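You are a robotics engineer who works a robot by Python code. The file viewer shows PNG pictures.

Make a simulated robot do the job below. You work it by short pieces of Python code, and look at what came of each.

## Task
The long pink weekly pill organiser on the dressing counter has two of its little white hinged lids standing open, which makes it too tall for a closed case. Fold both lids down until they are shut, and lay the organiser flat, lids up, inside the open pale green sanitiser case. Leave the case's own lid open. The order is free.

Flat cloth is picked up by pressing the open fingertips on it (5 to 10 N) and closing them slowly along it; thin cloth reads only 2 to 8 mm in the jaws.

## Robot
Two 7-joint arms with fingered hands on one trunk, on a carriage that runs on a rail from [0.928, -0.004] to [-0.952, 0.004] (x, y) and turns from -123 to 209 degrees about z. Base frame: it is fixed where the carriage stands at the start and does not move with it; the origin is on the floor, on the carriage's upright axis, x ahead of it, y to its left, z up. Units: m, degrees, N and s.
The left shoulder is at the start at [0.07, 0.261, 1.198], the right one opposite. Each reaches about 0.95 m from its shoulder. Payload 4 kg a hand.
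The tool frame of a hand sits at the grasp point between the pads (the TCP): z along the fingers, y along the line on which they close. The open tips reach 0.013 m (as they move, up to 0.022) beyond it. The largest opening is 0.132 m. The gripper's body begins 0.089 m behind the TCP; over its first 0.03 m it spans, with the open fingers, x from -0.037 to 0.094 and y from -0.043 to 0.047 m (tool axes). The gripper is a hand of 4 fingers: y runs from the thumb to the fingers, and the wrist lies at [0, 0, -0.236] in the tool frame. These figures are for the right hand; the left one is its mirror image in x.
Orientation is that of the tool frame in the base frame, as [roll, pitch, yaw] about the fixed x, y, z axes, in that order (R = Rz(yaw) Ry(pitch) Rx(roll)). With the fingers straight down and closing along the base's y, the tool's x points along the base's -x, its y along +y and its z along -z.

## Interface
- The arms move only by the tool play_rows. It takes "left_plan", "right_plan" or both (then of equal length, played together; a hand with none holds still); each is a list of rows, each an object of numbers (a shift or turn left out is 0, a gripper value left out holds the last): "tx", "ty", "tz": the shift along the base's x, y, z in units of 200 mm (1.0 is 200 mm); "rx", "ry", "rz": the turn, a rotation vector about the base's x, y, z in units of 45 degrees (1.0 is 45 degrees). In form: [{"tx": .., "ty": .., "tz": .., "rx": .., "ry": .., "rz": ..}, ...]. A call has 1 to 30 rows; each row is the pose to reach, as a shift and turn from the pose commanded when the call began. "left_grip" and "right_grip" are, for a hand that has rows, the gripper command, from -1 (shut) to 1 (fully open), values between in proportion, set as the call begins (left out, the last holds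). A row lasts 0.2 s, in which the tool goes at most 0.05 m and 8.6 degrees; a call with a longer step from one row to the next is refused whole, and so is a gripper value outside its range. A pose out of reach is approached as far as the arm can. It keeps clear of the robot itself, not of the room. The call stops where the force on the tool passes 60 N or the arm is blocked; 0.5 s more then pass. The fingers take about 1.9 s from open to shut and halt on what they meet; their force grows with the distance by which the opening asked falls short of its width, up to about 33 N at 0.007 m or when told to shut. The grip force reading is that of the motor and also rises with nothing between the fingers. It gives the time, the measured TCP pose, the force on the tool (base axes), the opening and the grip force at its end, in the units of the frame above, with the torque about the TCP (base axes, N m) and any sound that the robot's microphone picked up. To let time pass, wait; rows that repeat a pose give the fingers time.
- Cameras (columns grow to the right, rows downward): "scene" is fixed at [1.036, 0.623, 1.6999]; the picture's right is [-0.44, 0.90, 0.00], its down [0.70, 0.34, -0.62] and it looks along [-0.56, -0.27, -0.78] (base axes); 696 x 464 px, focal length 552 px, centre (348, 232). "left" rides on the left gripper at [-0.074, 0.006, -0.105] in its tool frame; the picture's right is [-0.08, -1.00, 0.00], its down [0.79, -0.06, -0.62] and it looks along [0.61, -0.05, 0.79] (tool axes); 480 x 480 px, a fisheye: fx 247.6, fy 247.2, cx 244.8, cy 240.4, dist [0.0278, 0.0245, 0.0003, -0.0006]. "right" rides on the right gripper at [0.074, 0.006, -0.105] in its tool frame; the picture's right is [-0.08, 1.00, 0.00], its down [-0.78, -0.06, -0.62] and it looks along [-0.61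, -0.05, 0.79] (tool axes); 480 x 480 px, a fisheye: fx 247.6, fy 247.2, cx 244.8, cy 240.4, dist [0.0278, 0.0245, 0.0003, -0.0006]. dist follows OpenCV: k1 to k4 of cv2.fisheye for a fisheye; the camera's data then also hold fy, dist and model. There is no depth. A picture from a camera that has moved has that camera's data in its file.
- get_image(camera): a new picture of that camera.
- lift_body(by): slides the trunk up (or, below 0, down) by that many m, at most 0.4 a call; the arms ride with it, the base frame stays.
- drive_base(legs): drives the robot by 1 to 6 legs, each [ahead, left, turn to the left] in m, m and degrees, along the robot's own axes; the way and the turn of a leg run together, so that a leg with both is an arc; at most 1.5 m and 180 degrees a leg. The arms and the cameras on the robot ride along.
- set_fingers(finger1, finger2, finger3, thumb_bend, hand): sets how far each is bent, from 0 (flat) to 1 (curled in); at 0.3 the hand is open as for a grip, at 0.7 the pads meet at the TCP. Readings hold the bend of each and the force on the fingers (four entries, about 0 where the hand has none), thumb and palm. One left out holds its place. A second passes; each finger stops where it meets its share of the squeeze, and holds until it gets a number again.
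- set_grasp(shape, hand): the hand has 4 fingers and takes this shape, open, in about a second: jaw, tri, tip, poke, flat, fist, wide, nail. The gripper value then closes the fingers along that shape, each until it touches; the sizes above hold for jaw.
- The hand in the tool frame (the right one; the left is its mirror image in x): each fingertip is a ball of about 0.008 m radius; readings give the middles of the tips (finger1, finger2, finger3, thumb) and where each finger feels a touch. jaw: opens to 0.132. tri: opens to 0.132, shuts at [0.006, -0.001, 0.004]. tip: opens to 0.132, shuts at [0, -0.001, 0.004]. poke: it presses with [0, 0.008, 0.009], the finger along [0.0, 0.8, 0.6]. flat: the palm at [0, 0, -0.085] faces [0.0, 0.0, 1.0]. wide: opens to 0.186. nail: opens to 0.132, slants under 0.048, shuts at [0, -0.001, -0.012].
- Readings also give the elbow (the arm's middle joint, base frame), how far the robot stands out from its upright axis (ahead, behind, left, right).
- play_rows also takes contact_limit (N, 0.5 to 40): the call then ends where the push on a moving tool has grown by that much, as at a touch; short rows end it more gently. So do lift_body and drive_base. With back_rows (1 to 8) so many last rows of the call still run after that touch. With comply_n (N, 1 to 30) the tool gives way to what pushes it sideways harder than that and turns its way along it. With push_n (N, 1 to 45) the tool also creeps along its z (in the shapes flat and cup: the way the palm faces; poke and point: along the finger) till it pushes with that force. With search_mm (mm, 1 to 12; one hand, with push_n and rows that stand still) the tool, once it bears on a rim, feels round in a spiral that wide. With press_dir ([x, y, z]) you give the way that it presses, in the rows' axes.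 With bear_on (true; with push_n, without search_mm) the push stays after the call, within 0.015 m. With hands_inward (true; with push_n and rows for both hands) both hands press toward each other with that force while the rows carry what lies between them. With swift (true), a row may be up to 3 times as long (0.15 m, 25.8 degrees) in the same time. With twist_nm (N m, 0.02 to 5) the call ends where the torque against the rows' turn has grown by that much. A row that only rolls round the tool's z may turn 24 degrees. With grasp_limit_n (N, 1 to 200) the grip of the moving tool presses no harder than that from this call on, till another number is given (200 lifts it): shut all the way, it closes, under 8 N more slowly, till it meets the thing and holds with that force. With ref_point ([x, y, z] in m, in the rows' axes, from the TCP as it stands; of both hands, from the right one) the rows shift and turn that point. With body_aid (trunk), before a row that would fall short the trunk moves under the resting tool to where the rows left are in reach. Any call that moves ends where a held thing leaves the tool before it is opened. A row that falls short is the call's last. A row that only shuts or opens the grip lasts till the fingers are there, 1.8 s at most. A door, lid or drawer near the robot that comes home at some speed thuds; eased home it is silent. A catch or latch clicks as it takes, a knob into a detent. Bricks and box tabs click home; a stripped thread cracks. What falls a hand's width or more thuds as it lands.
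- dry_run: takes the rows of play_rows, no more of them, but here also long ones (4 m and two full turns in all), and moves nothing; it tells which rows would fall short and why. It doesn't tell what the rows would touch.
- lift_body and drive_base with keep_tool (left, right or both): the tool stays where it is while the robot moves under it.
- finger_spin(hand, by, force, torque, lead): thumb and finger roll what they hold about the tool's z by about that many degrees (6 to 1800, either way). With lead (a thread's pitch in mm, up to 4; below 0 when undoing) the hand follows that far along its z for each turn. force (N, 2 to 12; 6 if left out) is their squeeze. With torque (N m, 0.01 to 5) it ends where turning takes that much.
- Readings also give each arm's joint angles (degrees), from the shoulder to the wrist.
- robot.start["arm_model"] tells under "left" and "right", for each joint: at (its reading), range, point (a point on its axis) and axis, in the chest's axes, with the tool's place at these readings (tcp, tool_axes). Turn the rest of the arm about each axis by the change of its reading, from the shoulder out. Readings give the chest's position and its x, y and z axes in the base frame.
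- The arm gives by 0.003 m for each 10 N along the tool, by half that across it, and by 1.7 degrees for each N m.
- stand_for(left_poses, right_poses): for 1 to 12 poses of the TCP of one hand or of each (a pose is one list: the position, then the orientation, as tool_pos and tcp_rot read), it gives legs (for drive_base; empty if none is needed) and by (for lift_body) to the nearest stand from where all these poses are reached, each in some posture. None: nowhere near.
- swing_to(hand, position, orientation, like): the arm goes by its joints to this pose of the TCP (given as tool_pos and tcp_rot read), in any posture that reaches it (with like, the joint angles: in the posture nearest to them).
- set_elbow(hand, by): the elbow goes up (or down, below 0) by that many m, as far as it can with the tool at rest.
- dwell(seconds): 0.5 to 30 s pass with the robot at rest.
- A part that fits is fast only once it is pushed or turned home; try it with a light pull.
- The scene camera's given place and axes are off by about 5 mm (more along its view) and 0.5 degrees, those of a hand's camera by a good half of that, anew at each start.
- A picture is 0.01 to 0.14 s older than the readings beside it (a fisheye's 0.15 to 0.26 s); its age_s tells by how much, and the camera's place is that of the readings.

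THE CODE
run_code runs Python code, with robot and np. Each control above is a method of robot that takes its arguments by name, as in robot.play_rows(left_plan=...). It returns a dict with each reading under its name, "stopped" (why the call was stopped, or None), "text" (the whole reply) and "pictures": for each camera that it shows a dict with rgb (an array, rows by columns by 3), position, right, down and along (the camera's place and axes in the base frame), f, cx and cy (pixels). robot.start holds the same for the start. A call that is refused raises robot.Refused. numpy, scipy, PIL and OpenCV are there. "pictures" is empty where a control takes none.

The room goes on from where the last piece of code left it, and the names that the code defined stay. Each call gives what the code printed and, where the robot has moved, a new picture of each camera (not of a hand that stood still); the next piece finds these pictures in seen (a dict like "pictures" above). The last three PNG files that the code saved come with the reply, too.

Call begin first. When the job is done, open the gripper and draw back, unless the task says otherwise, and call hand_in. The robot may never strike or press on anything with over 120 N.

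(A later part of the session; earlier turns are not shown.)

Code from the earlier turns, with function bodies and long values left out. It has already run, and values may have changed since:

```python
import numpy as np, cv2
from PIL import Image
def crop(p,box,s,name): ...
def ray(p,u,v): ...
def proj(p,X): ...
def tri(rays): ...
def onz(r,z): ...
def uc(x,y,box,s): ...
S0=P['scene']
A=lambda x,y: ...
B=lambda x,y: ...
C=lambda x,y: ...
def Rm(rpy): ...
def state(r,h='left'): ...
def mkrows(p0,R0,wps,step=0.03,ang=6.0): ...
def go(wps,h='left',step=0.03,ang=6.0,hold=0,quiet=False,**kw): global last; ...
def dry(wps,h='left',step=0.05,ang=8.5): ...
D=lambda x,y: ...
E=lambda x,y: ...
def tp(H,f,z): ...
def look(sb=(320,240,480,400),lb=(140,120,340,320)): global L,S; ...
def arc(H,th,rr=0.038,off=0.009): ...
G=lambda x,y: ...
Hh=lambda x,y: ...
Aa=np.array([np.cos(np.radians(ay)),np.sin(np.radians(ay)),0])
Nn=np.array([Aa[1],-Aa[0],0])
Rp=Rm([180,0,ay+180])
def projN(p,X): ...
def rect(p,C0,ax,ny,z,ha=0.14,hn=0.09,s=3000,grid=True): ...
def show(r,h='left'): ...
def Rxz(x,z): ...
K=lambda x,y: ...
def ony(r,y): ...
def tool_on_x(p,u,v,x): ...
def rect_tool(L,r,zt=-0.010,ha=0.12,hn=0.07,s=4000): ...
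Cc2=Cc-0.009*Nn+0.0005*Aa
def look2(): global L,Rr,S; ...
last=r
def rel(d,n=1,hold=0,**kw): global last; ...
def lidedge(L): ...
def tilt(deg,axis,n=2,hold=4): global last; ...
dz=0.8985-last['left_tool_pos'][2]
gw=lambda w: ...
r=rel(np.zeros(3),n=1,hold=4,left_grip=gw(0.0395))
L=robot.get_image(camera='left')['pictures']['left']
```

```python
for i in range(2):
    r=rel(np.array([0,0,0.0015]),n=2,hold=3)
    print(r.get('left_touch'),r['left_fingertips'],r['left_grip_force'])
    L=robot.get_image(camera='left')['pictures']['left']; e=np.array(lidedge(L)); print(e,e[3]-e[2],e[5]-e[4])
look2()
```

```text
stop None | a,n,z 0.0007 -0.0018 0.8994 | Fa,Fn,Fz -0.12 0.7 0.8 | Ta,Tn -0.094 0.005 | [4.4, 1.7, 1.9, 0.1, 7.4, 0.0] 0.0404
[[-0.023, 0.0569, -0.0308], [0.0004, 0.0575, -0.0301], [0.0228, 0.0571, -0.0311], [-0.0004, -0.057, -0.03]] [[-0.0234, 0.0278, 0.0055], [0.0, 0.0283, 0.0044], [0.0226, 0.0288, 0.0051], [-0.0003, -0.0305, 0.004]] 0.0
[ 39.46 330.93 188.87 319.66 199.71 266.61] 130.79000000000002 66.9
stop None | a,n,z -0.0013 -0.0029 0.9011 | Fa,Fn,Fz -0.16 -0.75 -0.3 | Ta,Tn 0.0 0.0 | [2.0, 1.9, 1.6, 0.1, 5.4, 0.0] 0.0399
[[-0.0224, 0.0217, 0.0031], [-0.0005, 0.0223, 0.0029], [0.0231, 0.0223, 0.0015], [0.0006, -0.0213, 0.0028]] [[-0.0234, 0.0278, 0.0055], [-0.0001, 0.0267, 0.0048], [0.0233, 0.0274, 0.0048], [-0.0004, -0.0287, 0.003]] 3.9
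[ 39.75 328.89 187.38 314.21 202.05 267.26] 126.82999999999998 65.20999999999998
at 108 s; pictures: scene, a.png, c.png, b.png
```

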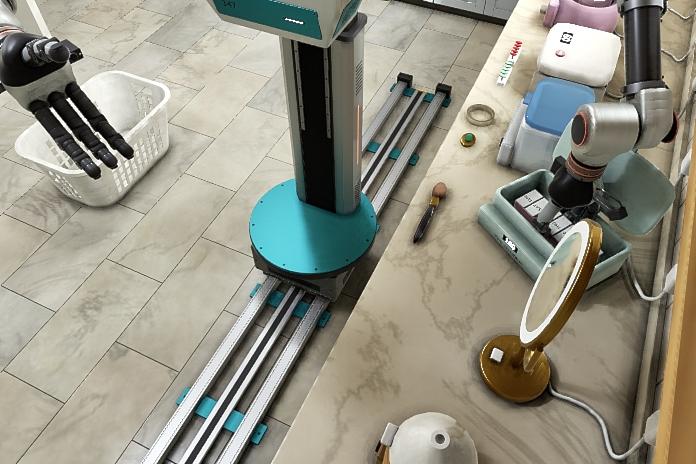

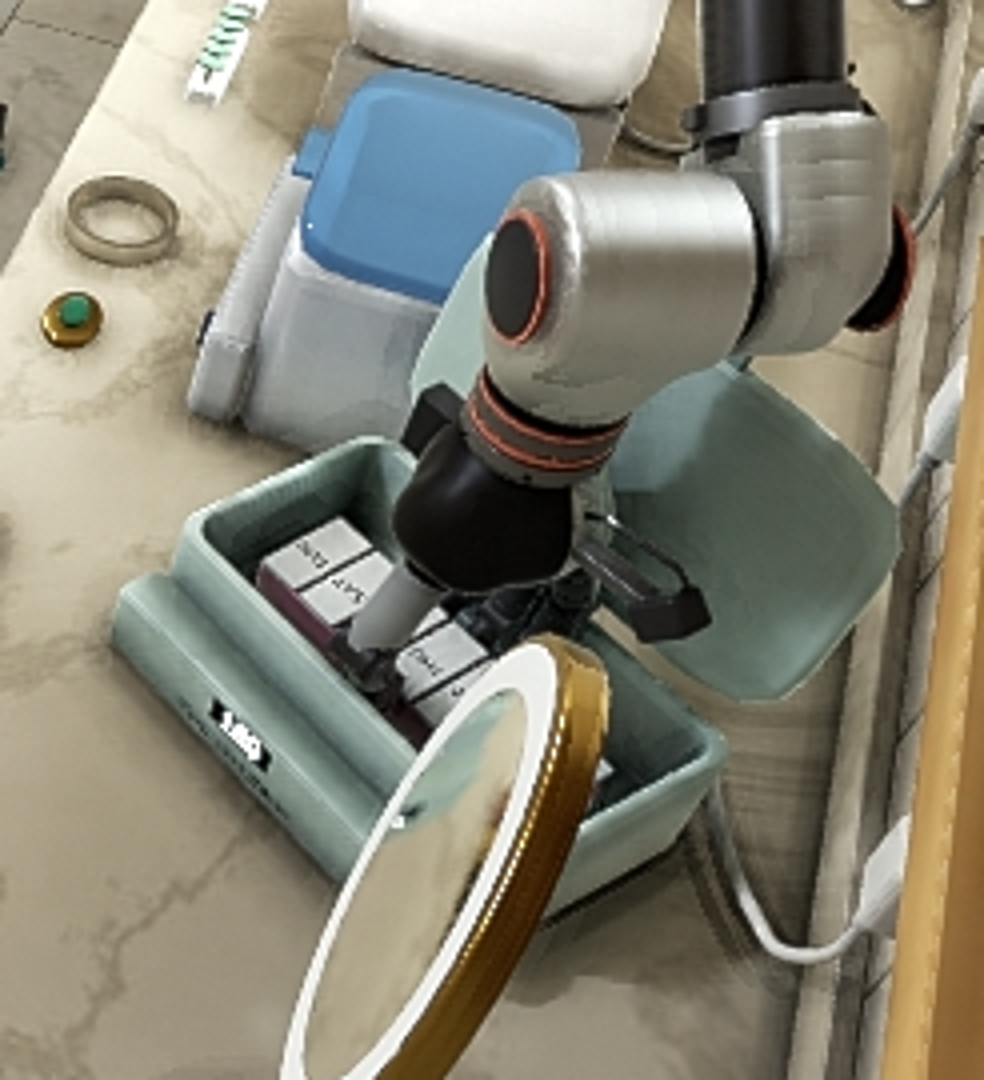

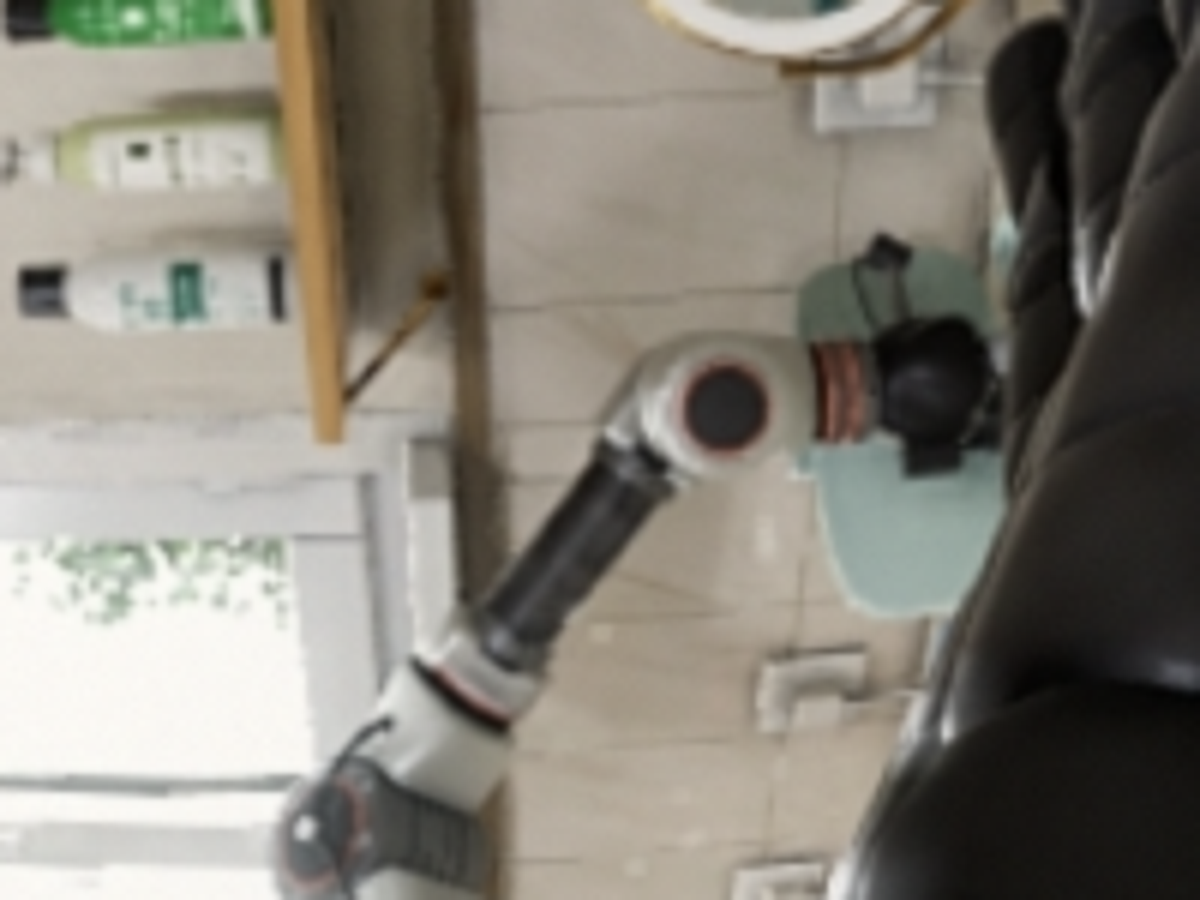

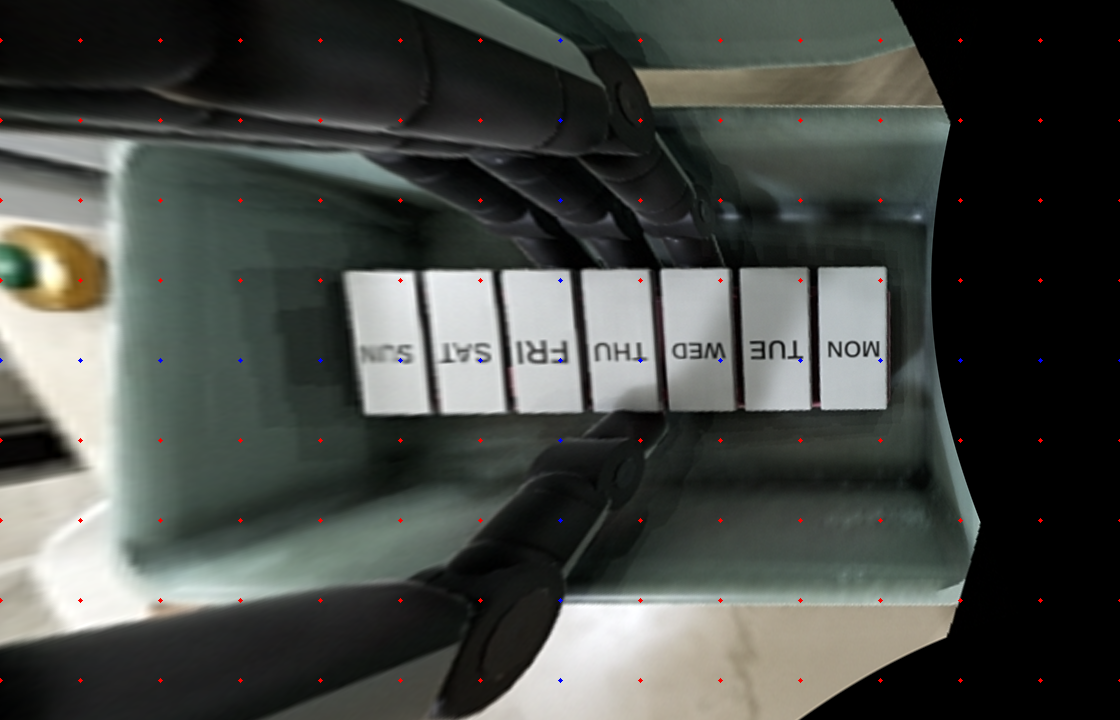

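```python
def stepup(z,w):
    global L
    r=rel(np.array([0,0,z-last['left_tool_pos'][2]]),n=2,hold=1)
    r=rel(np.zeros(3),n=1,hold=3,left_grip=gw(w))
    print('  touch',r.get('left_touch'),r['left_grip_force'])
    L=robot.get_image(camera='left')['pictures']['left']; e=np.array(lidedge(L)); print('  ',e,e[3]-e[2],e[5]-e[4])
stepup(0.9045,0.043)
look2()
```

```text
stop None | a,n,z -0.0013 -0.0021 0.9057 | Fa,Fn,Fz -0.39 0.15 0.2 | Ta,Tn 0.002 -0.014 | [1.9, 1.9, 1.6, 0.0, 5.3, 0.0] 0.0399
stop None | a,n,z -0.0014 -0.002 0.9056 | Fa,Fn,Fz 0.7 0.48 -0.3 | Ta,Tn -0.016 0.011 | [0.1, 0.2, 0.2, 0.0, 0.4, 0.1] 0.0423
  touch [None, None, None, [0.0005, -0.0231, 0.0022]] 0.1
   [ 40.31 327.17 190.86 313.46 202.34 265.48] 122.59999999999997 63.140000000000015
at 111 s; pictures: scene, left, a.png, c.png, b.png
```

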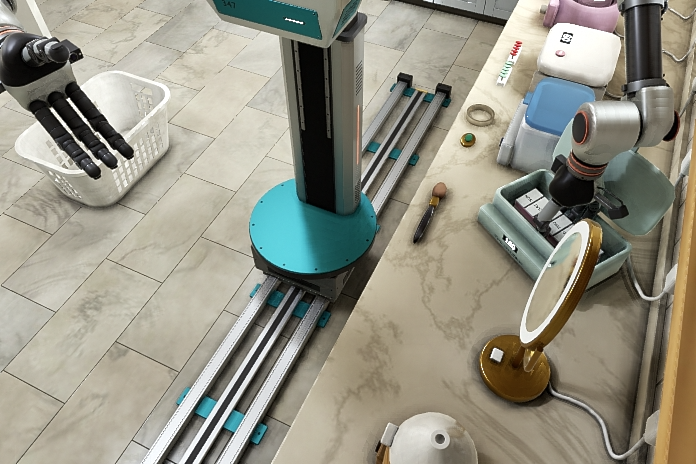

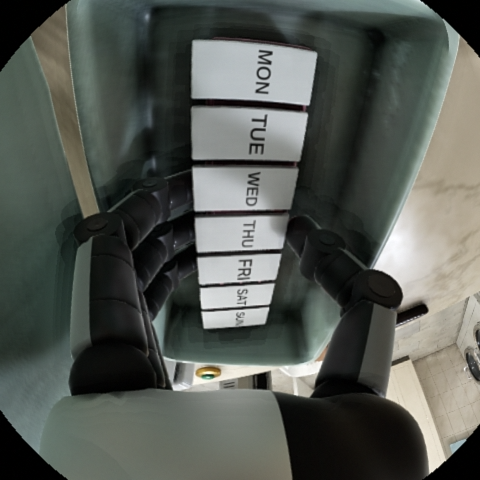

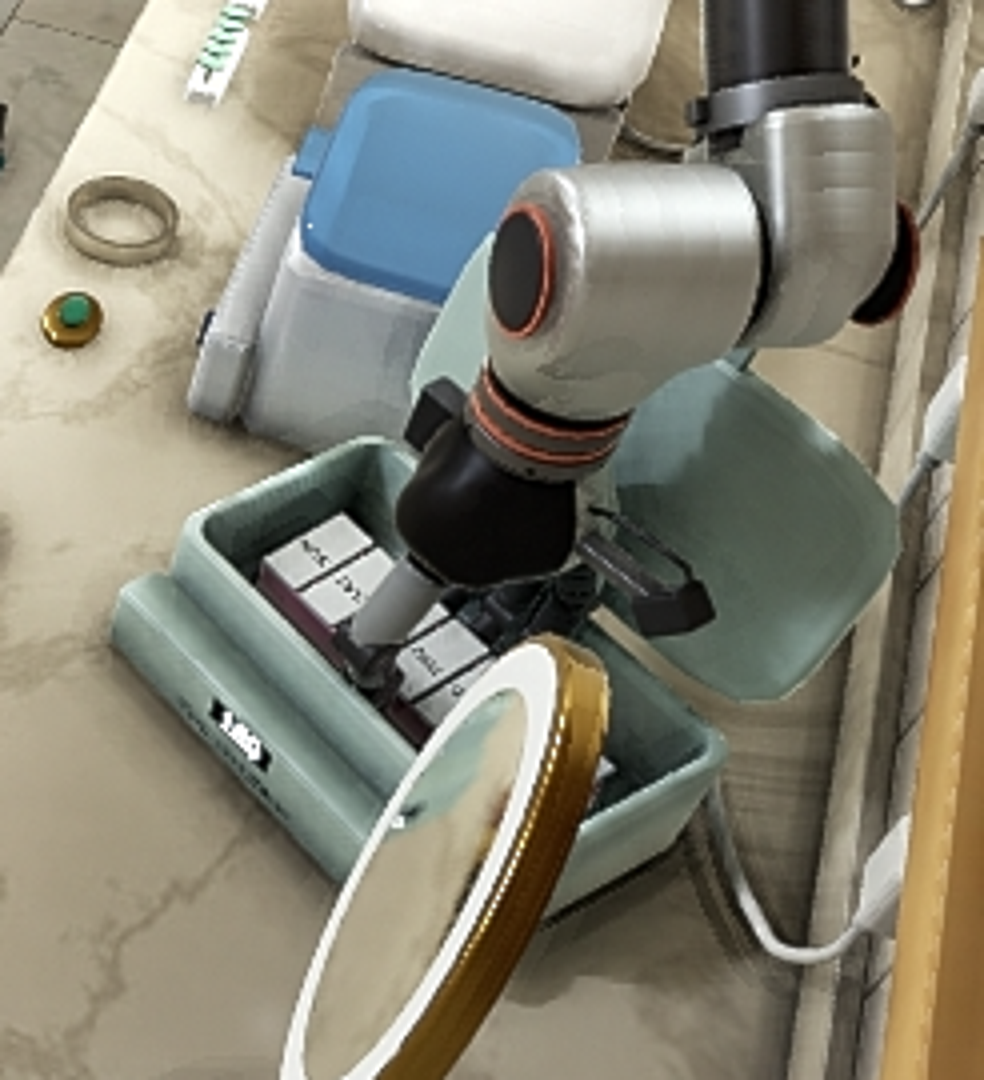

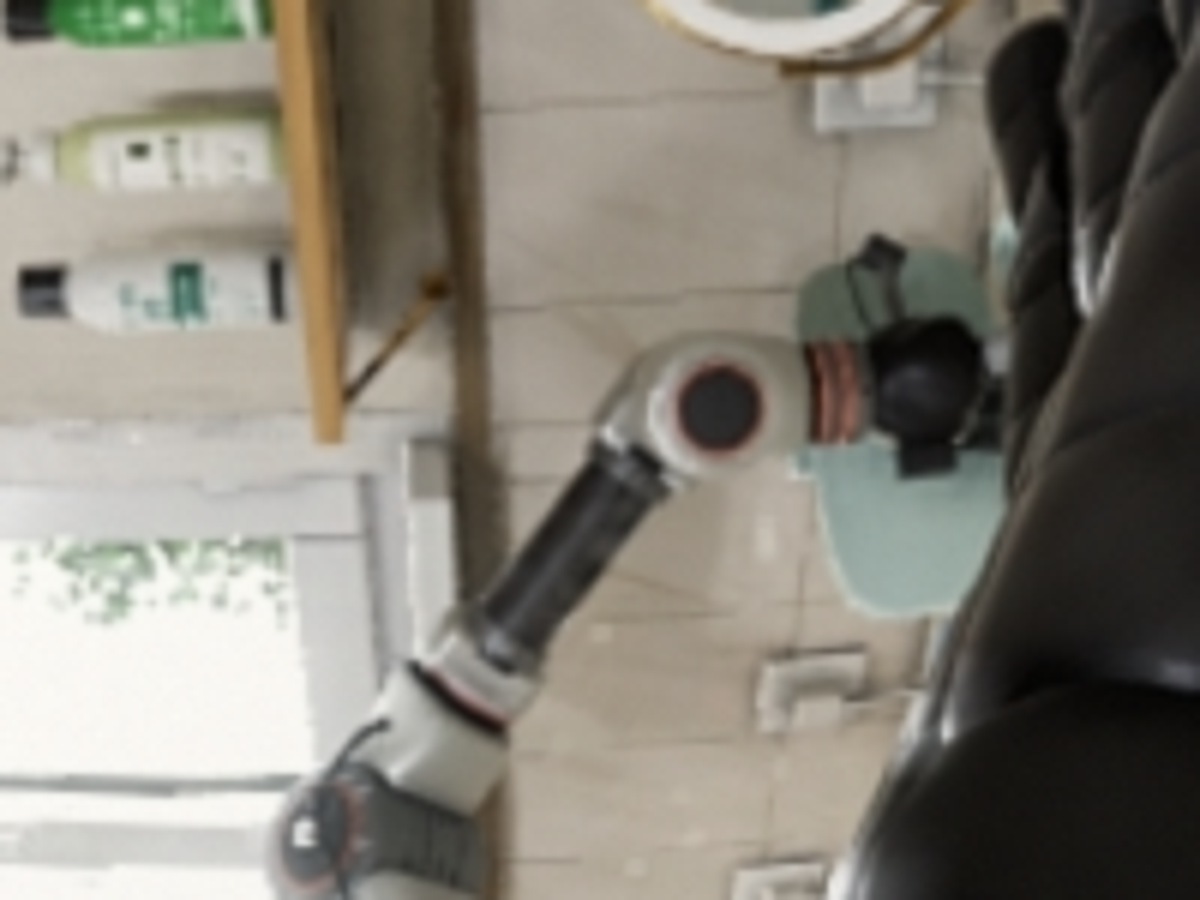

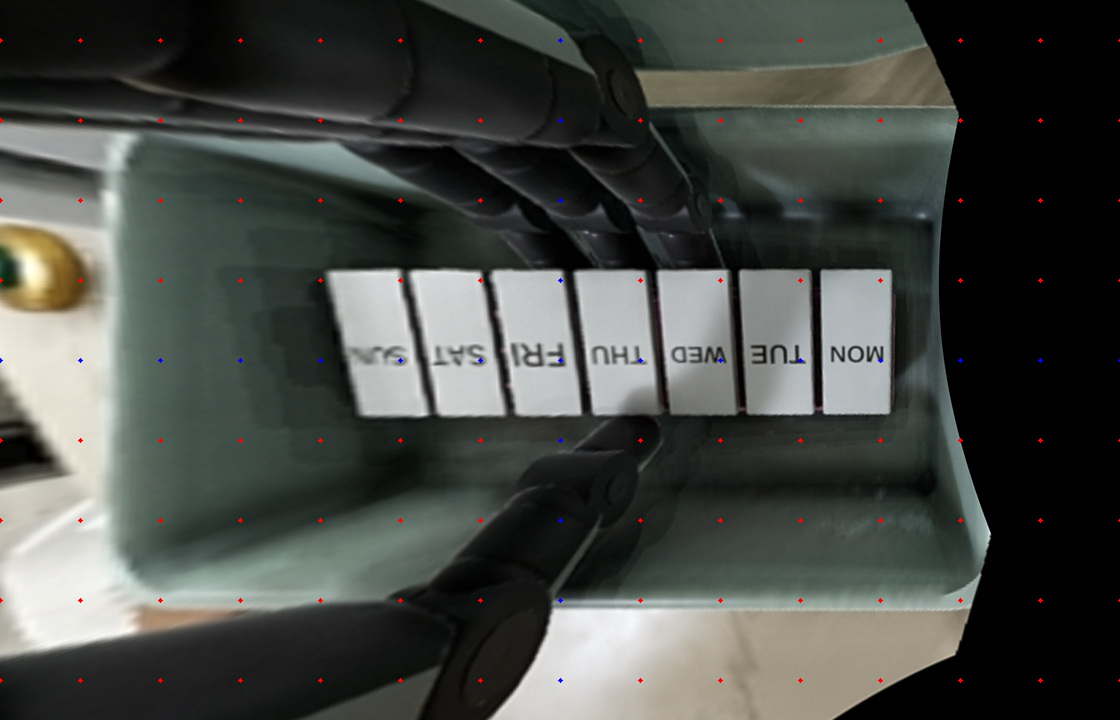

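```python
stepup(0.908,0.047)
if max(last['left_finger forces'])<6: stepup(0.9115,0.051)
look2()
```

```text
stop None | a,n,z -0.0001 -0.0025 0.9065 | Fa,Fn,Fz -0.64 -0.04 -0.1 | Ta,Tn -0.019 0.025 | [0.2, 0.2, 0.2, 0.1, 0.6, 0.0] 0.0434
stop None | a,n,z -0.0001 -0.0023 0.9066 | Fa,Fn,Fz 0.37 1.57 -0.1 | Ta,Tn 0.035 -0.037 | [0.3, 0.5, 0.3, 0.0, 0.0, 0.1] 0.0459
  touch [None, [0.0001, 0.0555, -0.0222], None, None] 0.0
   [ 40.6  325.3  189.58 309.46 201.32 263.49] 119.87999999999997 62.170000000000016
stop None | a,n,z -0.0002 -0.0034 0.9121 | Fa,Fn,Fz -0.34 0.73 -0.3 | Ta,Tn 0.028 0.005 | [0.0, 0.0, 0.1, 0.1, 0.0, 0.0] 0.0463
stop None | a,n,z -0.0001 -0.0031 0.9121 | Fa,Fn,Fz 0.66 0.76 0.2 | Ta,Tn 0.005 -0.028 | [0.2, 0.6, 0.0, 0.1, 0.1, 0.0] 0.0491
  touch [None, [0.0007, 0.0572, -0.0181], None, None] 0.0
Traceback (most recent call last):
  File "code39", line 3, in <module>
    if max(last['left_finger forces'])<6: stepup(0.9115,0.051)
                                          ~~~~~~^^^^^^^^^^^^^^
  File "code38", line 7, in stepup
    L=robot.get_image(camera='left')['pictures']['left']; e=np.array(lidedge(L)); print('  ',e,e[3]-e[2],e[5]-e[4])
                                                                     ~~~~~~~^^^
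  File "code33", line 9, in lidedge
    pr=g[y0:y1,x0:x1].mean(0); d=np.abs(np.diff(pr)); i=d.argmax(); w=d[max(i-1,0):i+2]; out.append(round(x0+0.5+(w*np.arange(max(i-1,0),i+2)).sum()/w.sum(),2))
                                                                                                                  ~^~~~~~~~~~~~~~~~~~~~~~~~~~
ValueError: operands could not be broadcast together with shapes (2,) (3,)
at 114 s; pictures: scene, left
```

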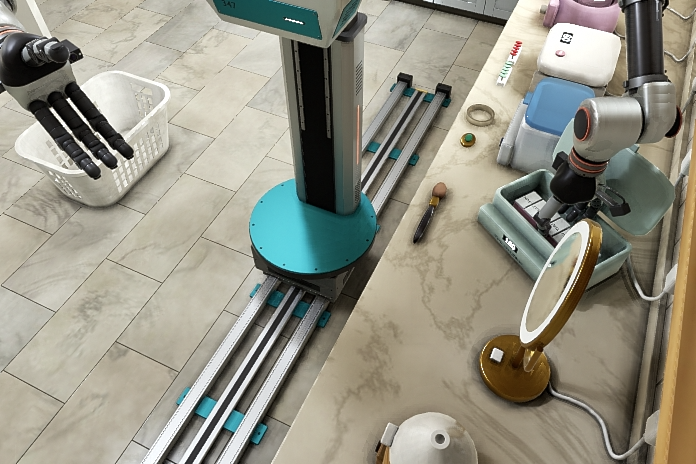

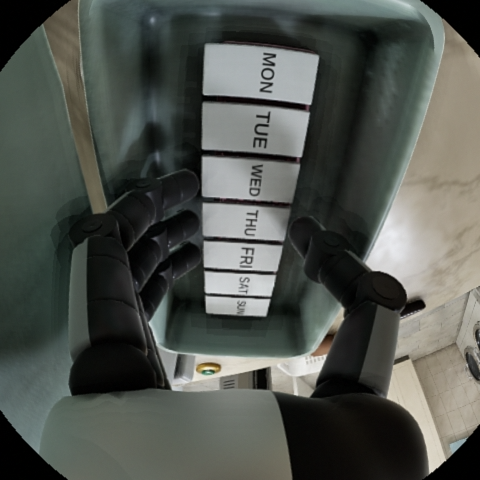

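```python
r=rel(np.array([0,0,0.012])+0.001*Nn,n=4,hold=1,contact_limit=3)
p,_=state(last)
if not r['stopped']:
    r=go([([p[0],p[1],0.975],Rp)],step=0.005,contact_limit=3)
look2(); L9=L
Image.fromarray(rect(L,Cc2,Aa,Nn,0.909,s=4000)).save('b.png')
if not r['stopped'] and 'leant' not in r['text']:
    r=go([([0.32,0.64,0.98],Rp),([0.345,0.58,0.99],Rp)],step=0.012)
```

```text
stop None | a,n,z -0.0008 -0.0018 0.9245 | Fa,Fn,Fz -0.04 -0.58 0.1 | Ta,Tn 0.006 0.008 | [0.0, 0.0, 0.0, 0.1, 0.1, 0.1] 0.0511
stopped: None | t 118.3
  tool_pos [0.2932, 0.6943, 0.9748]
  tcp_rot [-179.7, 0.1, -124.8]
  force [0.3, -0.8, 0.8]
  torque [0.01, 0.0, 0.0]
  width 0.0511
  grip_force 0.1
  finger forces [0.0, 0.0, 0.0, 0.0, 0.0, 0.0]
  touch None
  joint angles [21.0, 123.1, -59.9, 93.9, -55.6, 57.7, -64.2]
  elbow [0.0204, 0.59, 1.3714]
  > left joints allow a turn about the tool's z of: [110.0, -290.0]
  > stands out: [1.138, 1.163, 0.806, 0.409]
  > chest position: [0.0002, -0.0003, 1.1958]
stopped: None | t 121.1
  tool_pos [0.3444, 0.5803, 0.9914]
  tcp_rot [179.8, 0.0, -125.0]
  force [-0.4, 0.4, 0.0]
  torque [-0.03, 0.01, -0.03]
  width 0.0511
  grip_force 0.0
  finger forces [0.1, 0.0, 0.0, 0.0, 0.0, 0.0]
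  touch None
  joint angles [10.3, 125.2, -41.4, 107.7, -60.0, 56.7, -42.9]
  elbow [0.0588, 0.5781, 1.3953]
  > left joints allow a turn about the tool's z of: [130.0, -240.0]
  > stands out: [1.138, 1.163, 0.686, 0.409]
  > chest position: [0.0005, -0.0003, 1.1958]
at 121 s; pictures: scene, left, a.png, c.png, b.png
```

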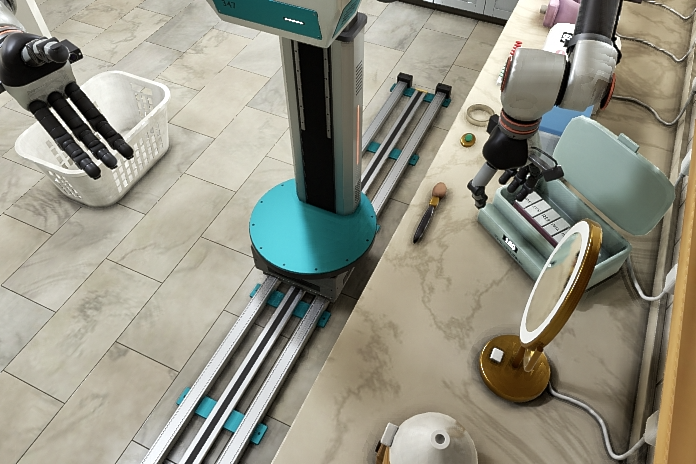

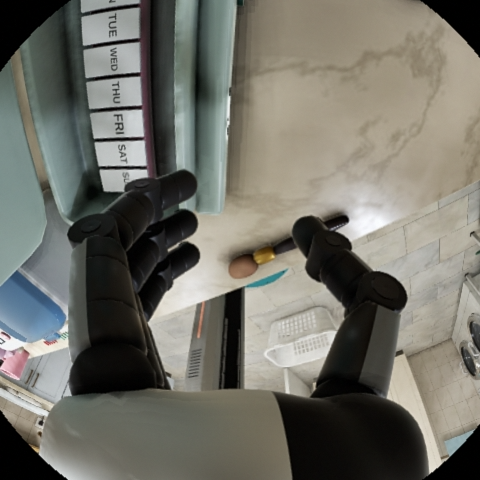

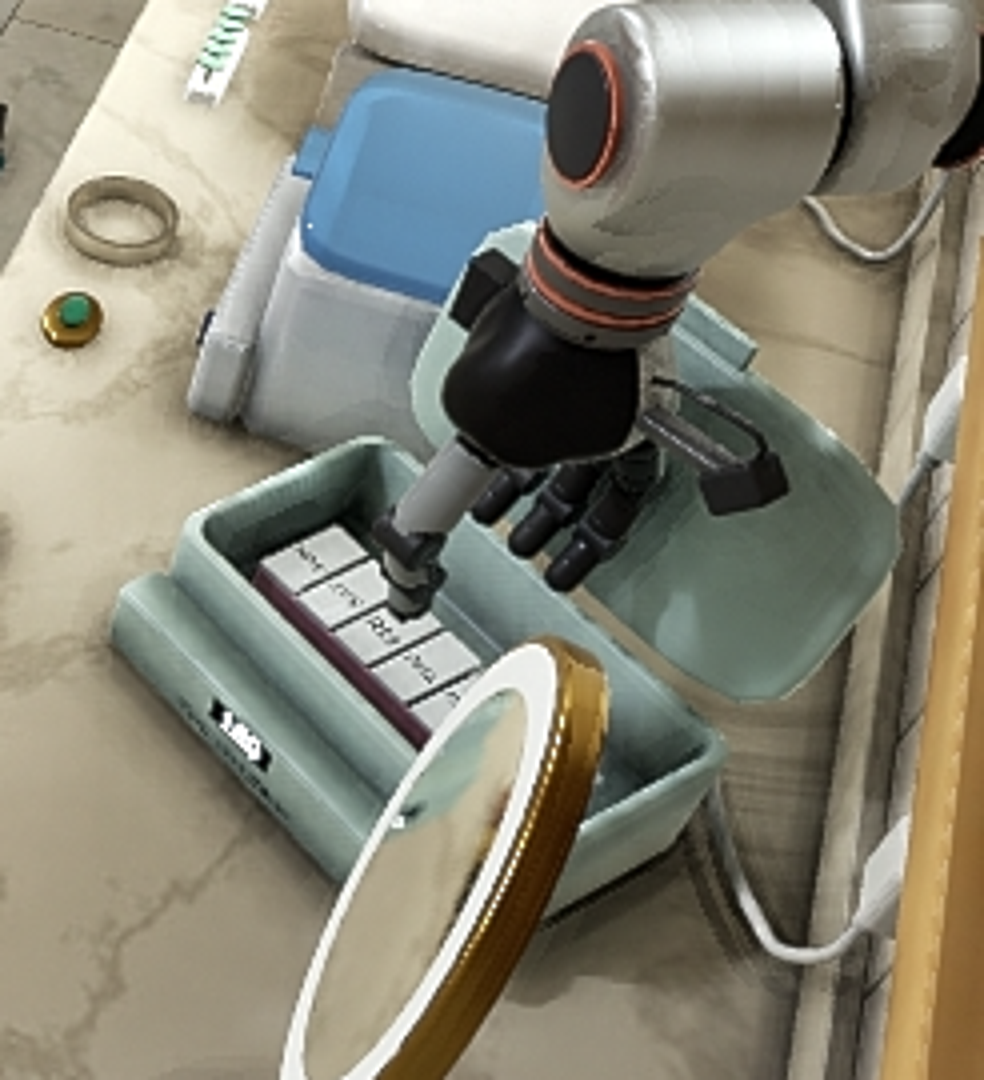

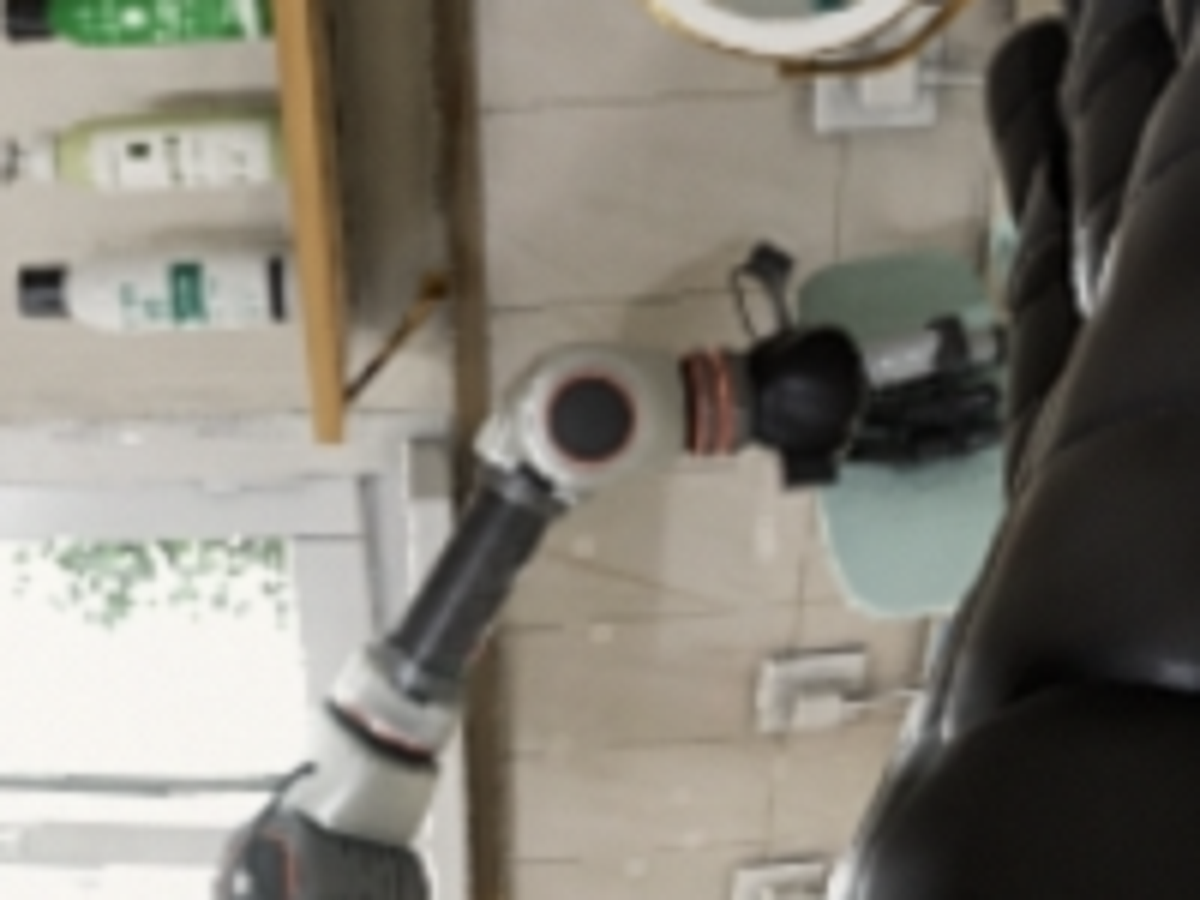

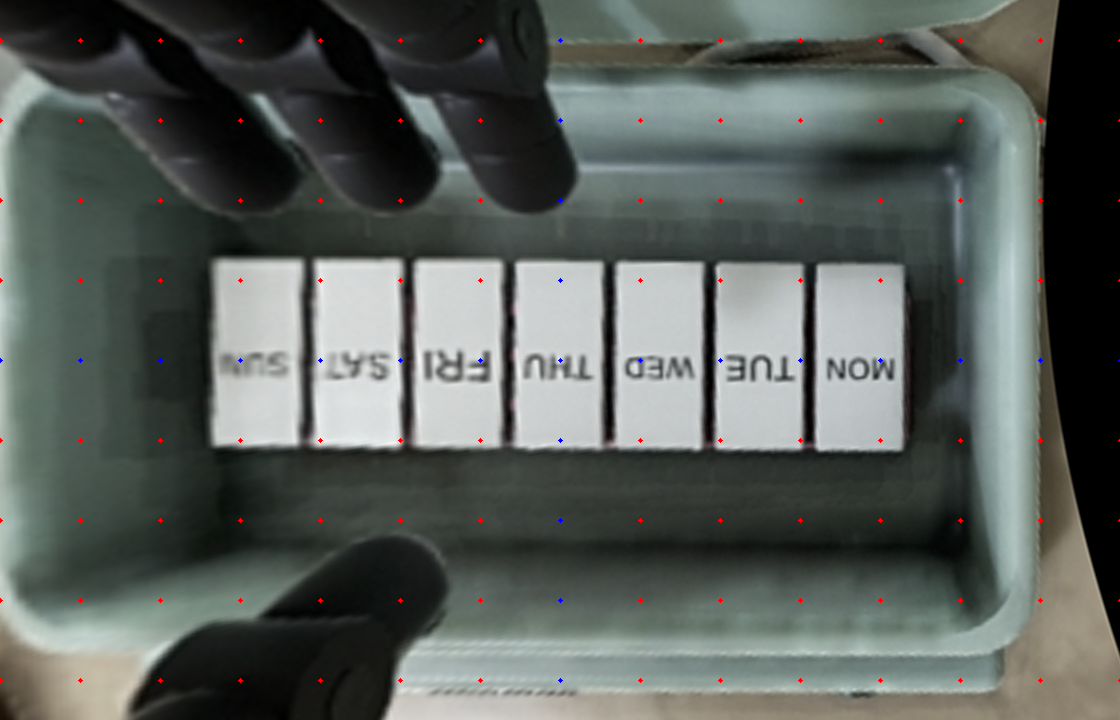

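```python
r=go([([0.38,0.51,1.04],Rp)],step=0.02,quiet=True)
r=go([([0.42,0.52,1.10],Rm([180,0,145]))],step=0.02,left_grip=1)
r=robot.dwell(seconds=2); last=r; show(r)
S=robot.get_image(camera='scene')['pictures']['scene']; L=robot.get_image(camera='left')['pictures']['left']
crop(S,(450,90,696,330),4,'a.png'); crop(L,(60,120,340,400),4,'b.png')
Image.fromarray(np.hstack([S0['rgb'],S['rgb']])).save('c.png')
```

```text
stopped: None | t 126.2
  tool_pos [0.4185, 0.5225, 1.1008]
  tcp_rot [-179.8, -0.1, 144.9]
  force [0.6, 0.3, 0.4]
  torque [-0.01, 0.03, 0.0]
  width 0.1308
  grip_force 0.1
  finger forces [0.0, 0.0, 0.0, 0.0, 0.1, 0.0]
  touch None
  joint angles [1.9, 118.0, -6.3, 99.7, -62.7, 82.0, -119.4]
  elbow [0.0944, 0.5917, 1.3686]
  > left joints allow a turn about the tool's z of: [50.0, -310.0]
  > stands out: [1.138, 1.163, 0.671, 0.409]
  > chest position: [0.0004, -0.0001, 1.196]
stopped: None | t 128.2
  tool_pos [0.419, 0.5221, 1.1007]
  tcp_rot [-179.7, -0.1, 145.1]
  force [-0.3, -0.6, -0.9]
  torque [0.01, 0.01, 0.0]
  width 0.1308
  grip_force 0.1
  finger forces [0.1, 0.1, 0.1, 0.1, 0.1, 0.1]
  touch None
  joint angles [1.7, 118.1, -6.2, 99.7, -62.6, 81.9, -119.2]
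  elbow [0.0972, 0.5913, 1.3697]
  > stands out: [1.138, 1.163, 0.671, 0.409]
  > chest position: [0.0004, -0.0001, 1.196]
at 128 s; pictures: scene, left, a.png, b.png, c.png
```

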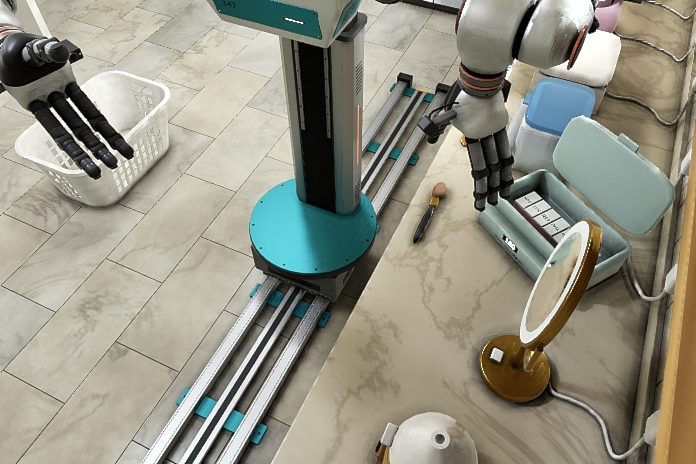

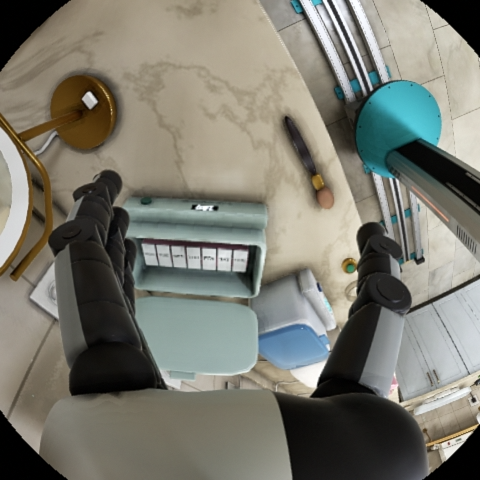

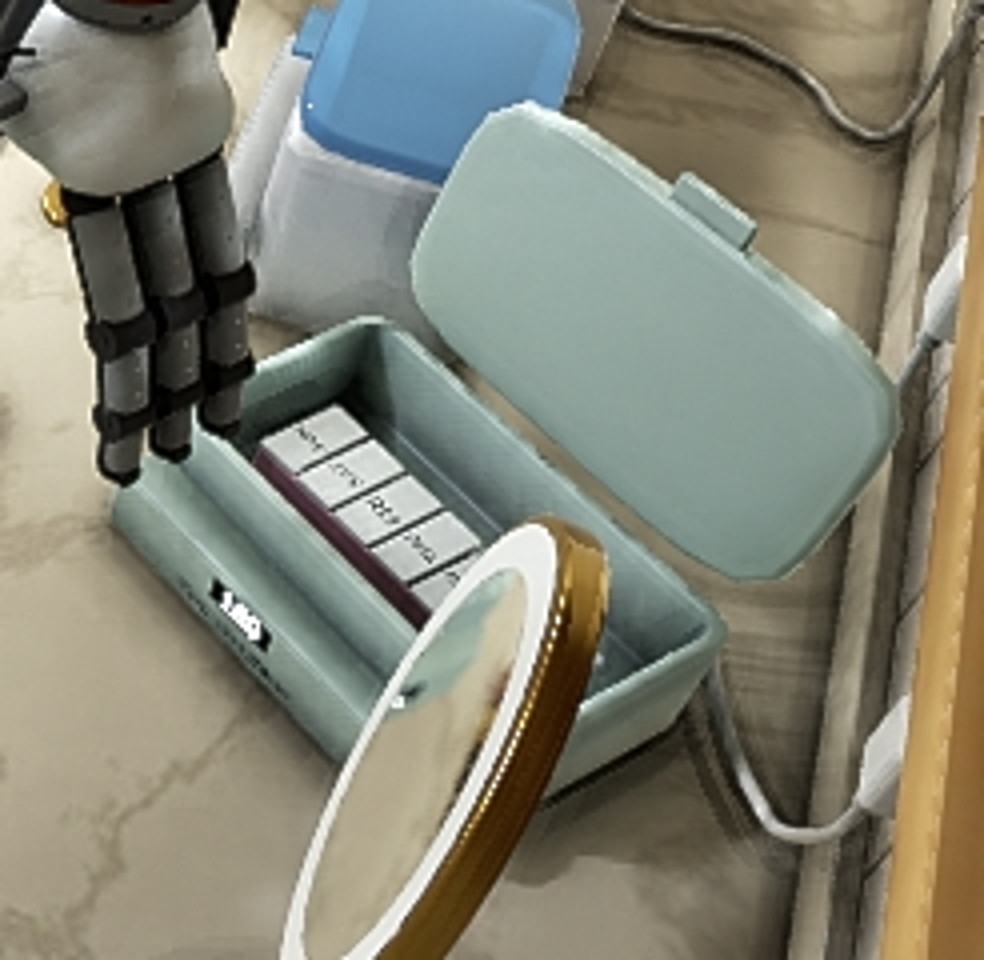

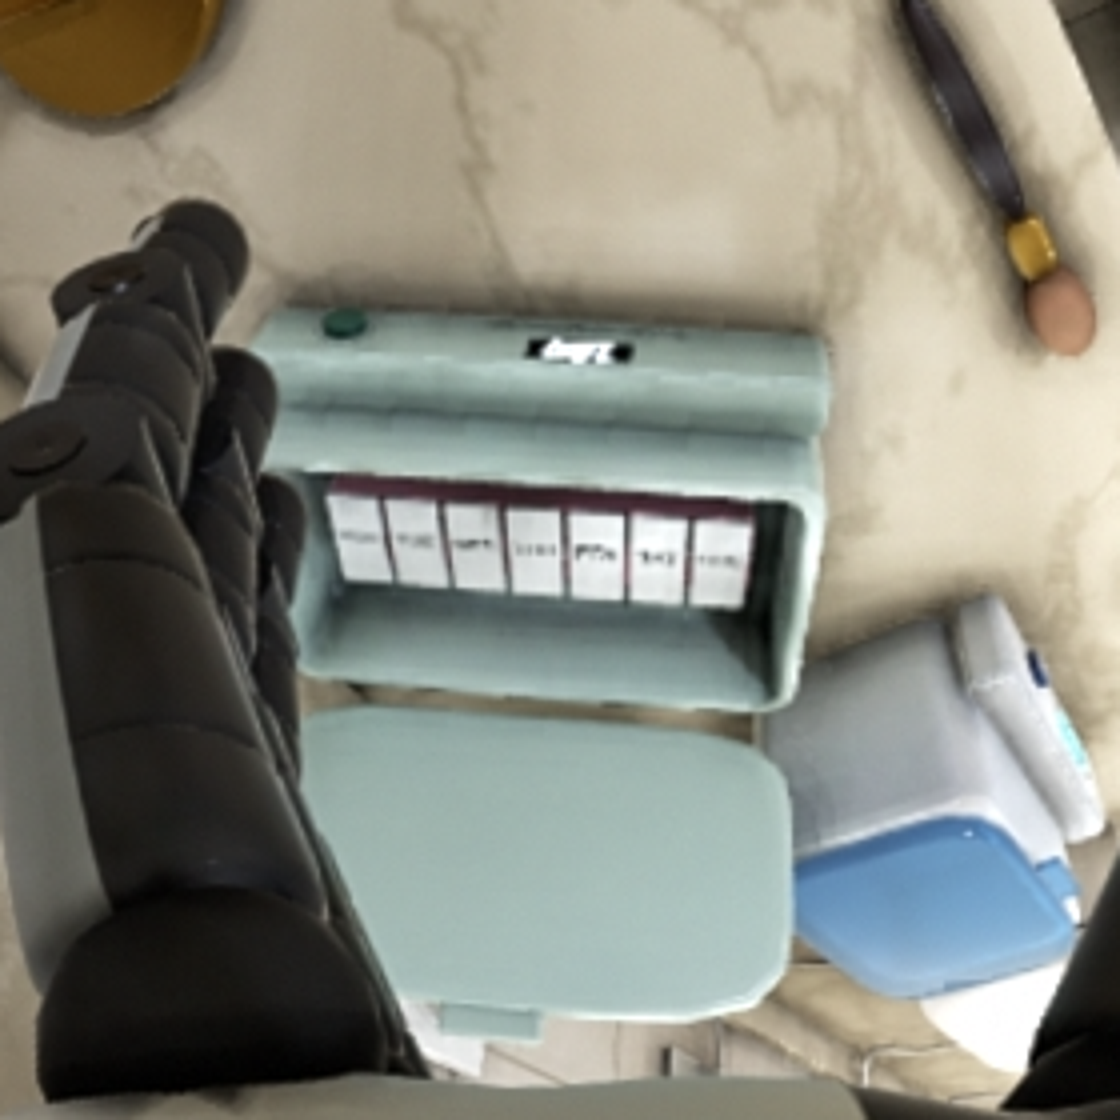

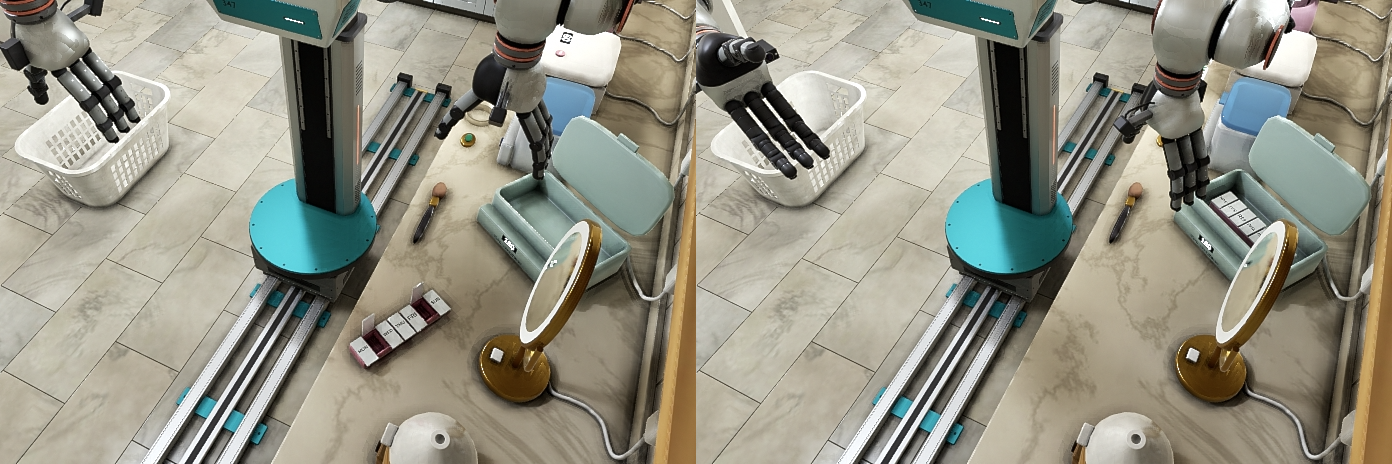

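Request:
hand_in()

```text
Handed in.
```

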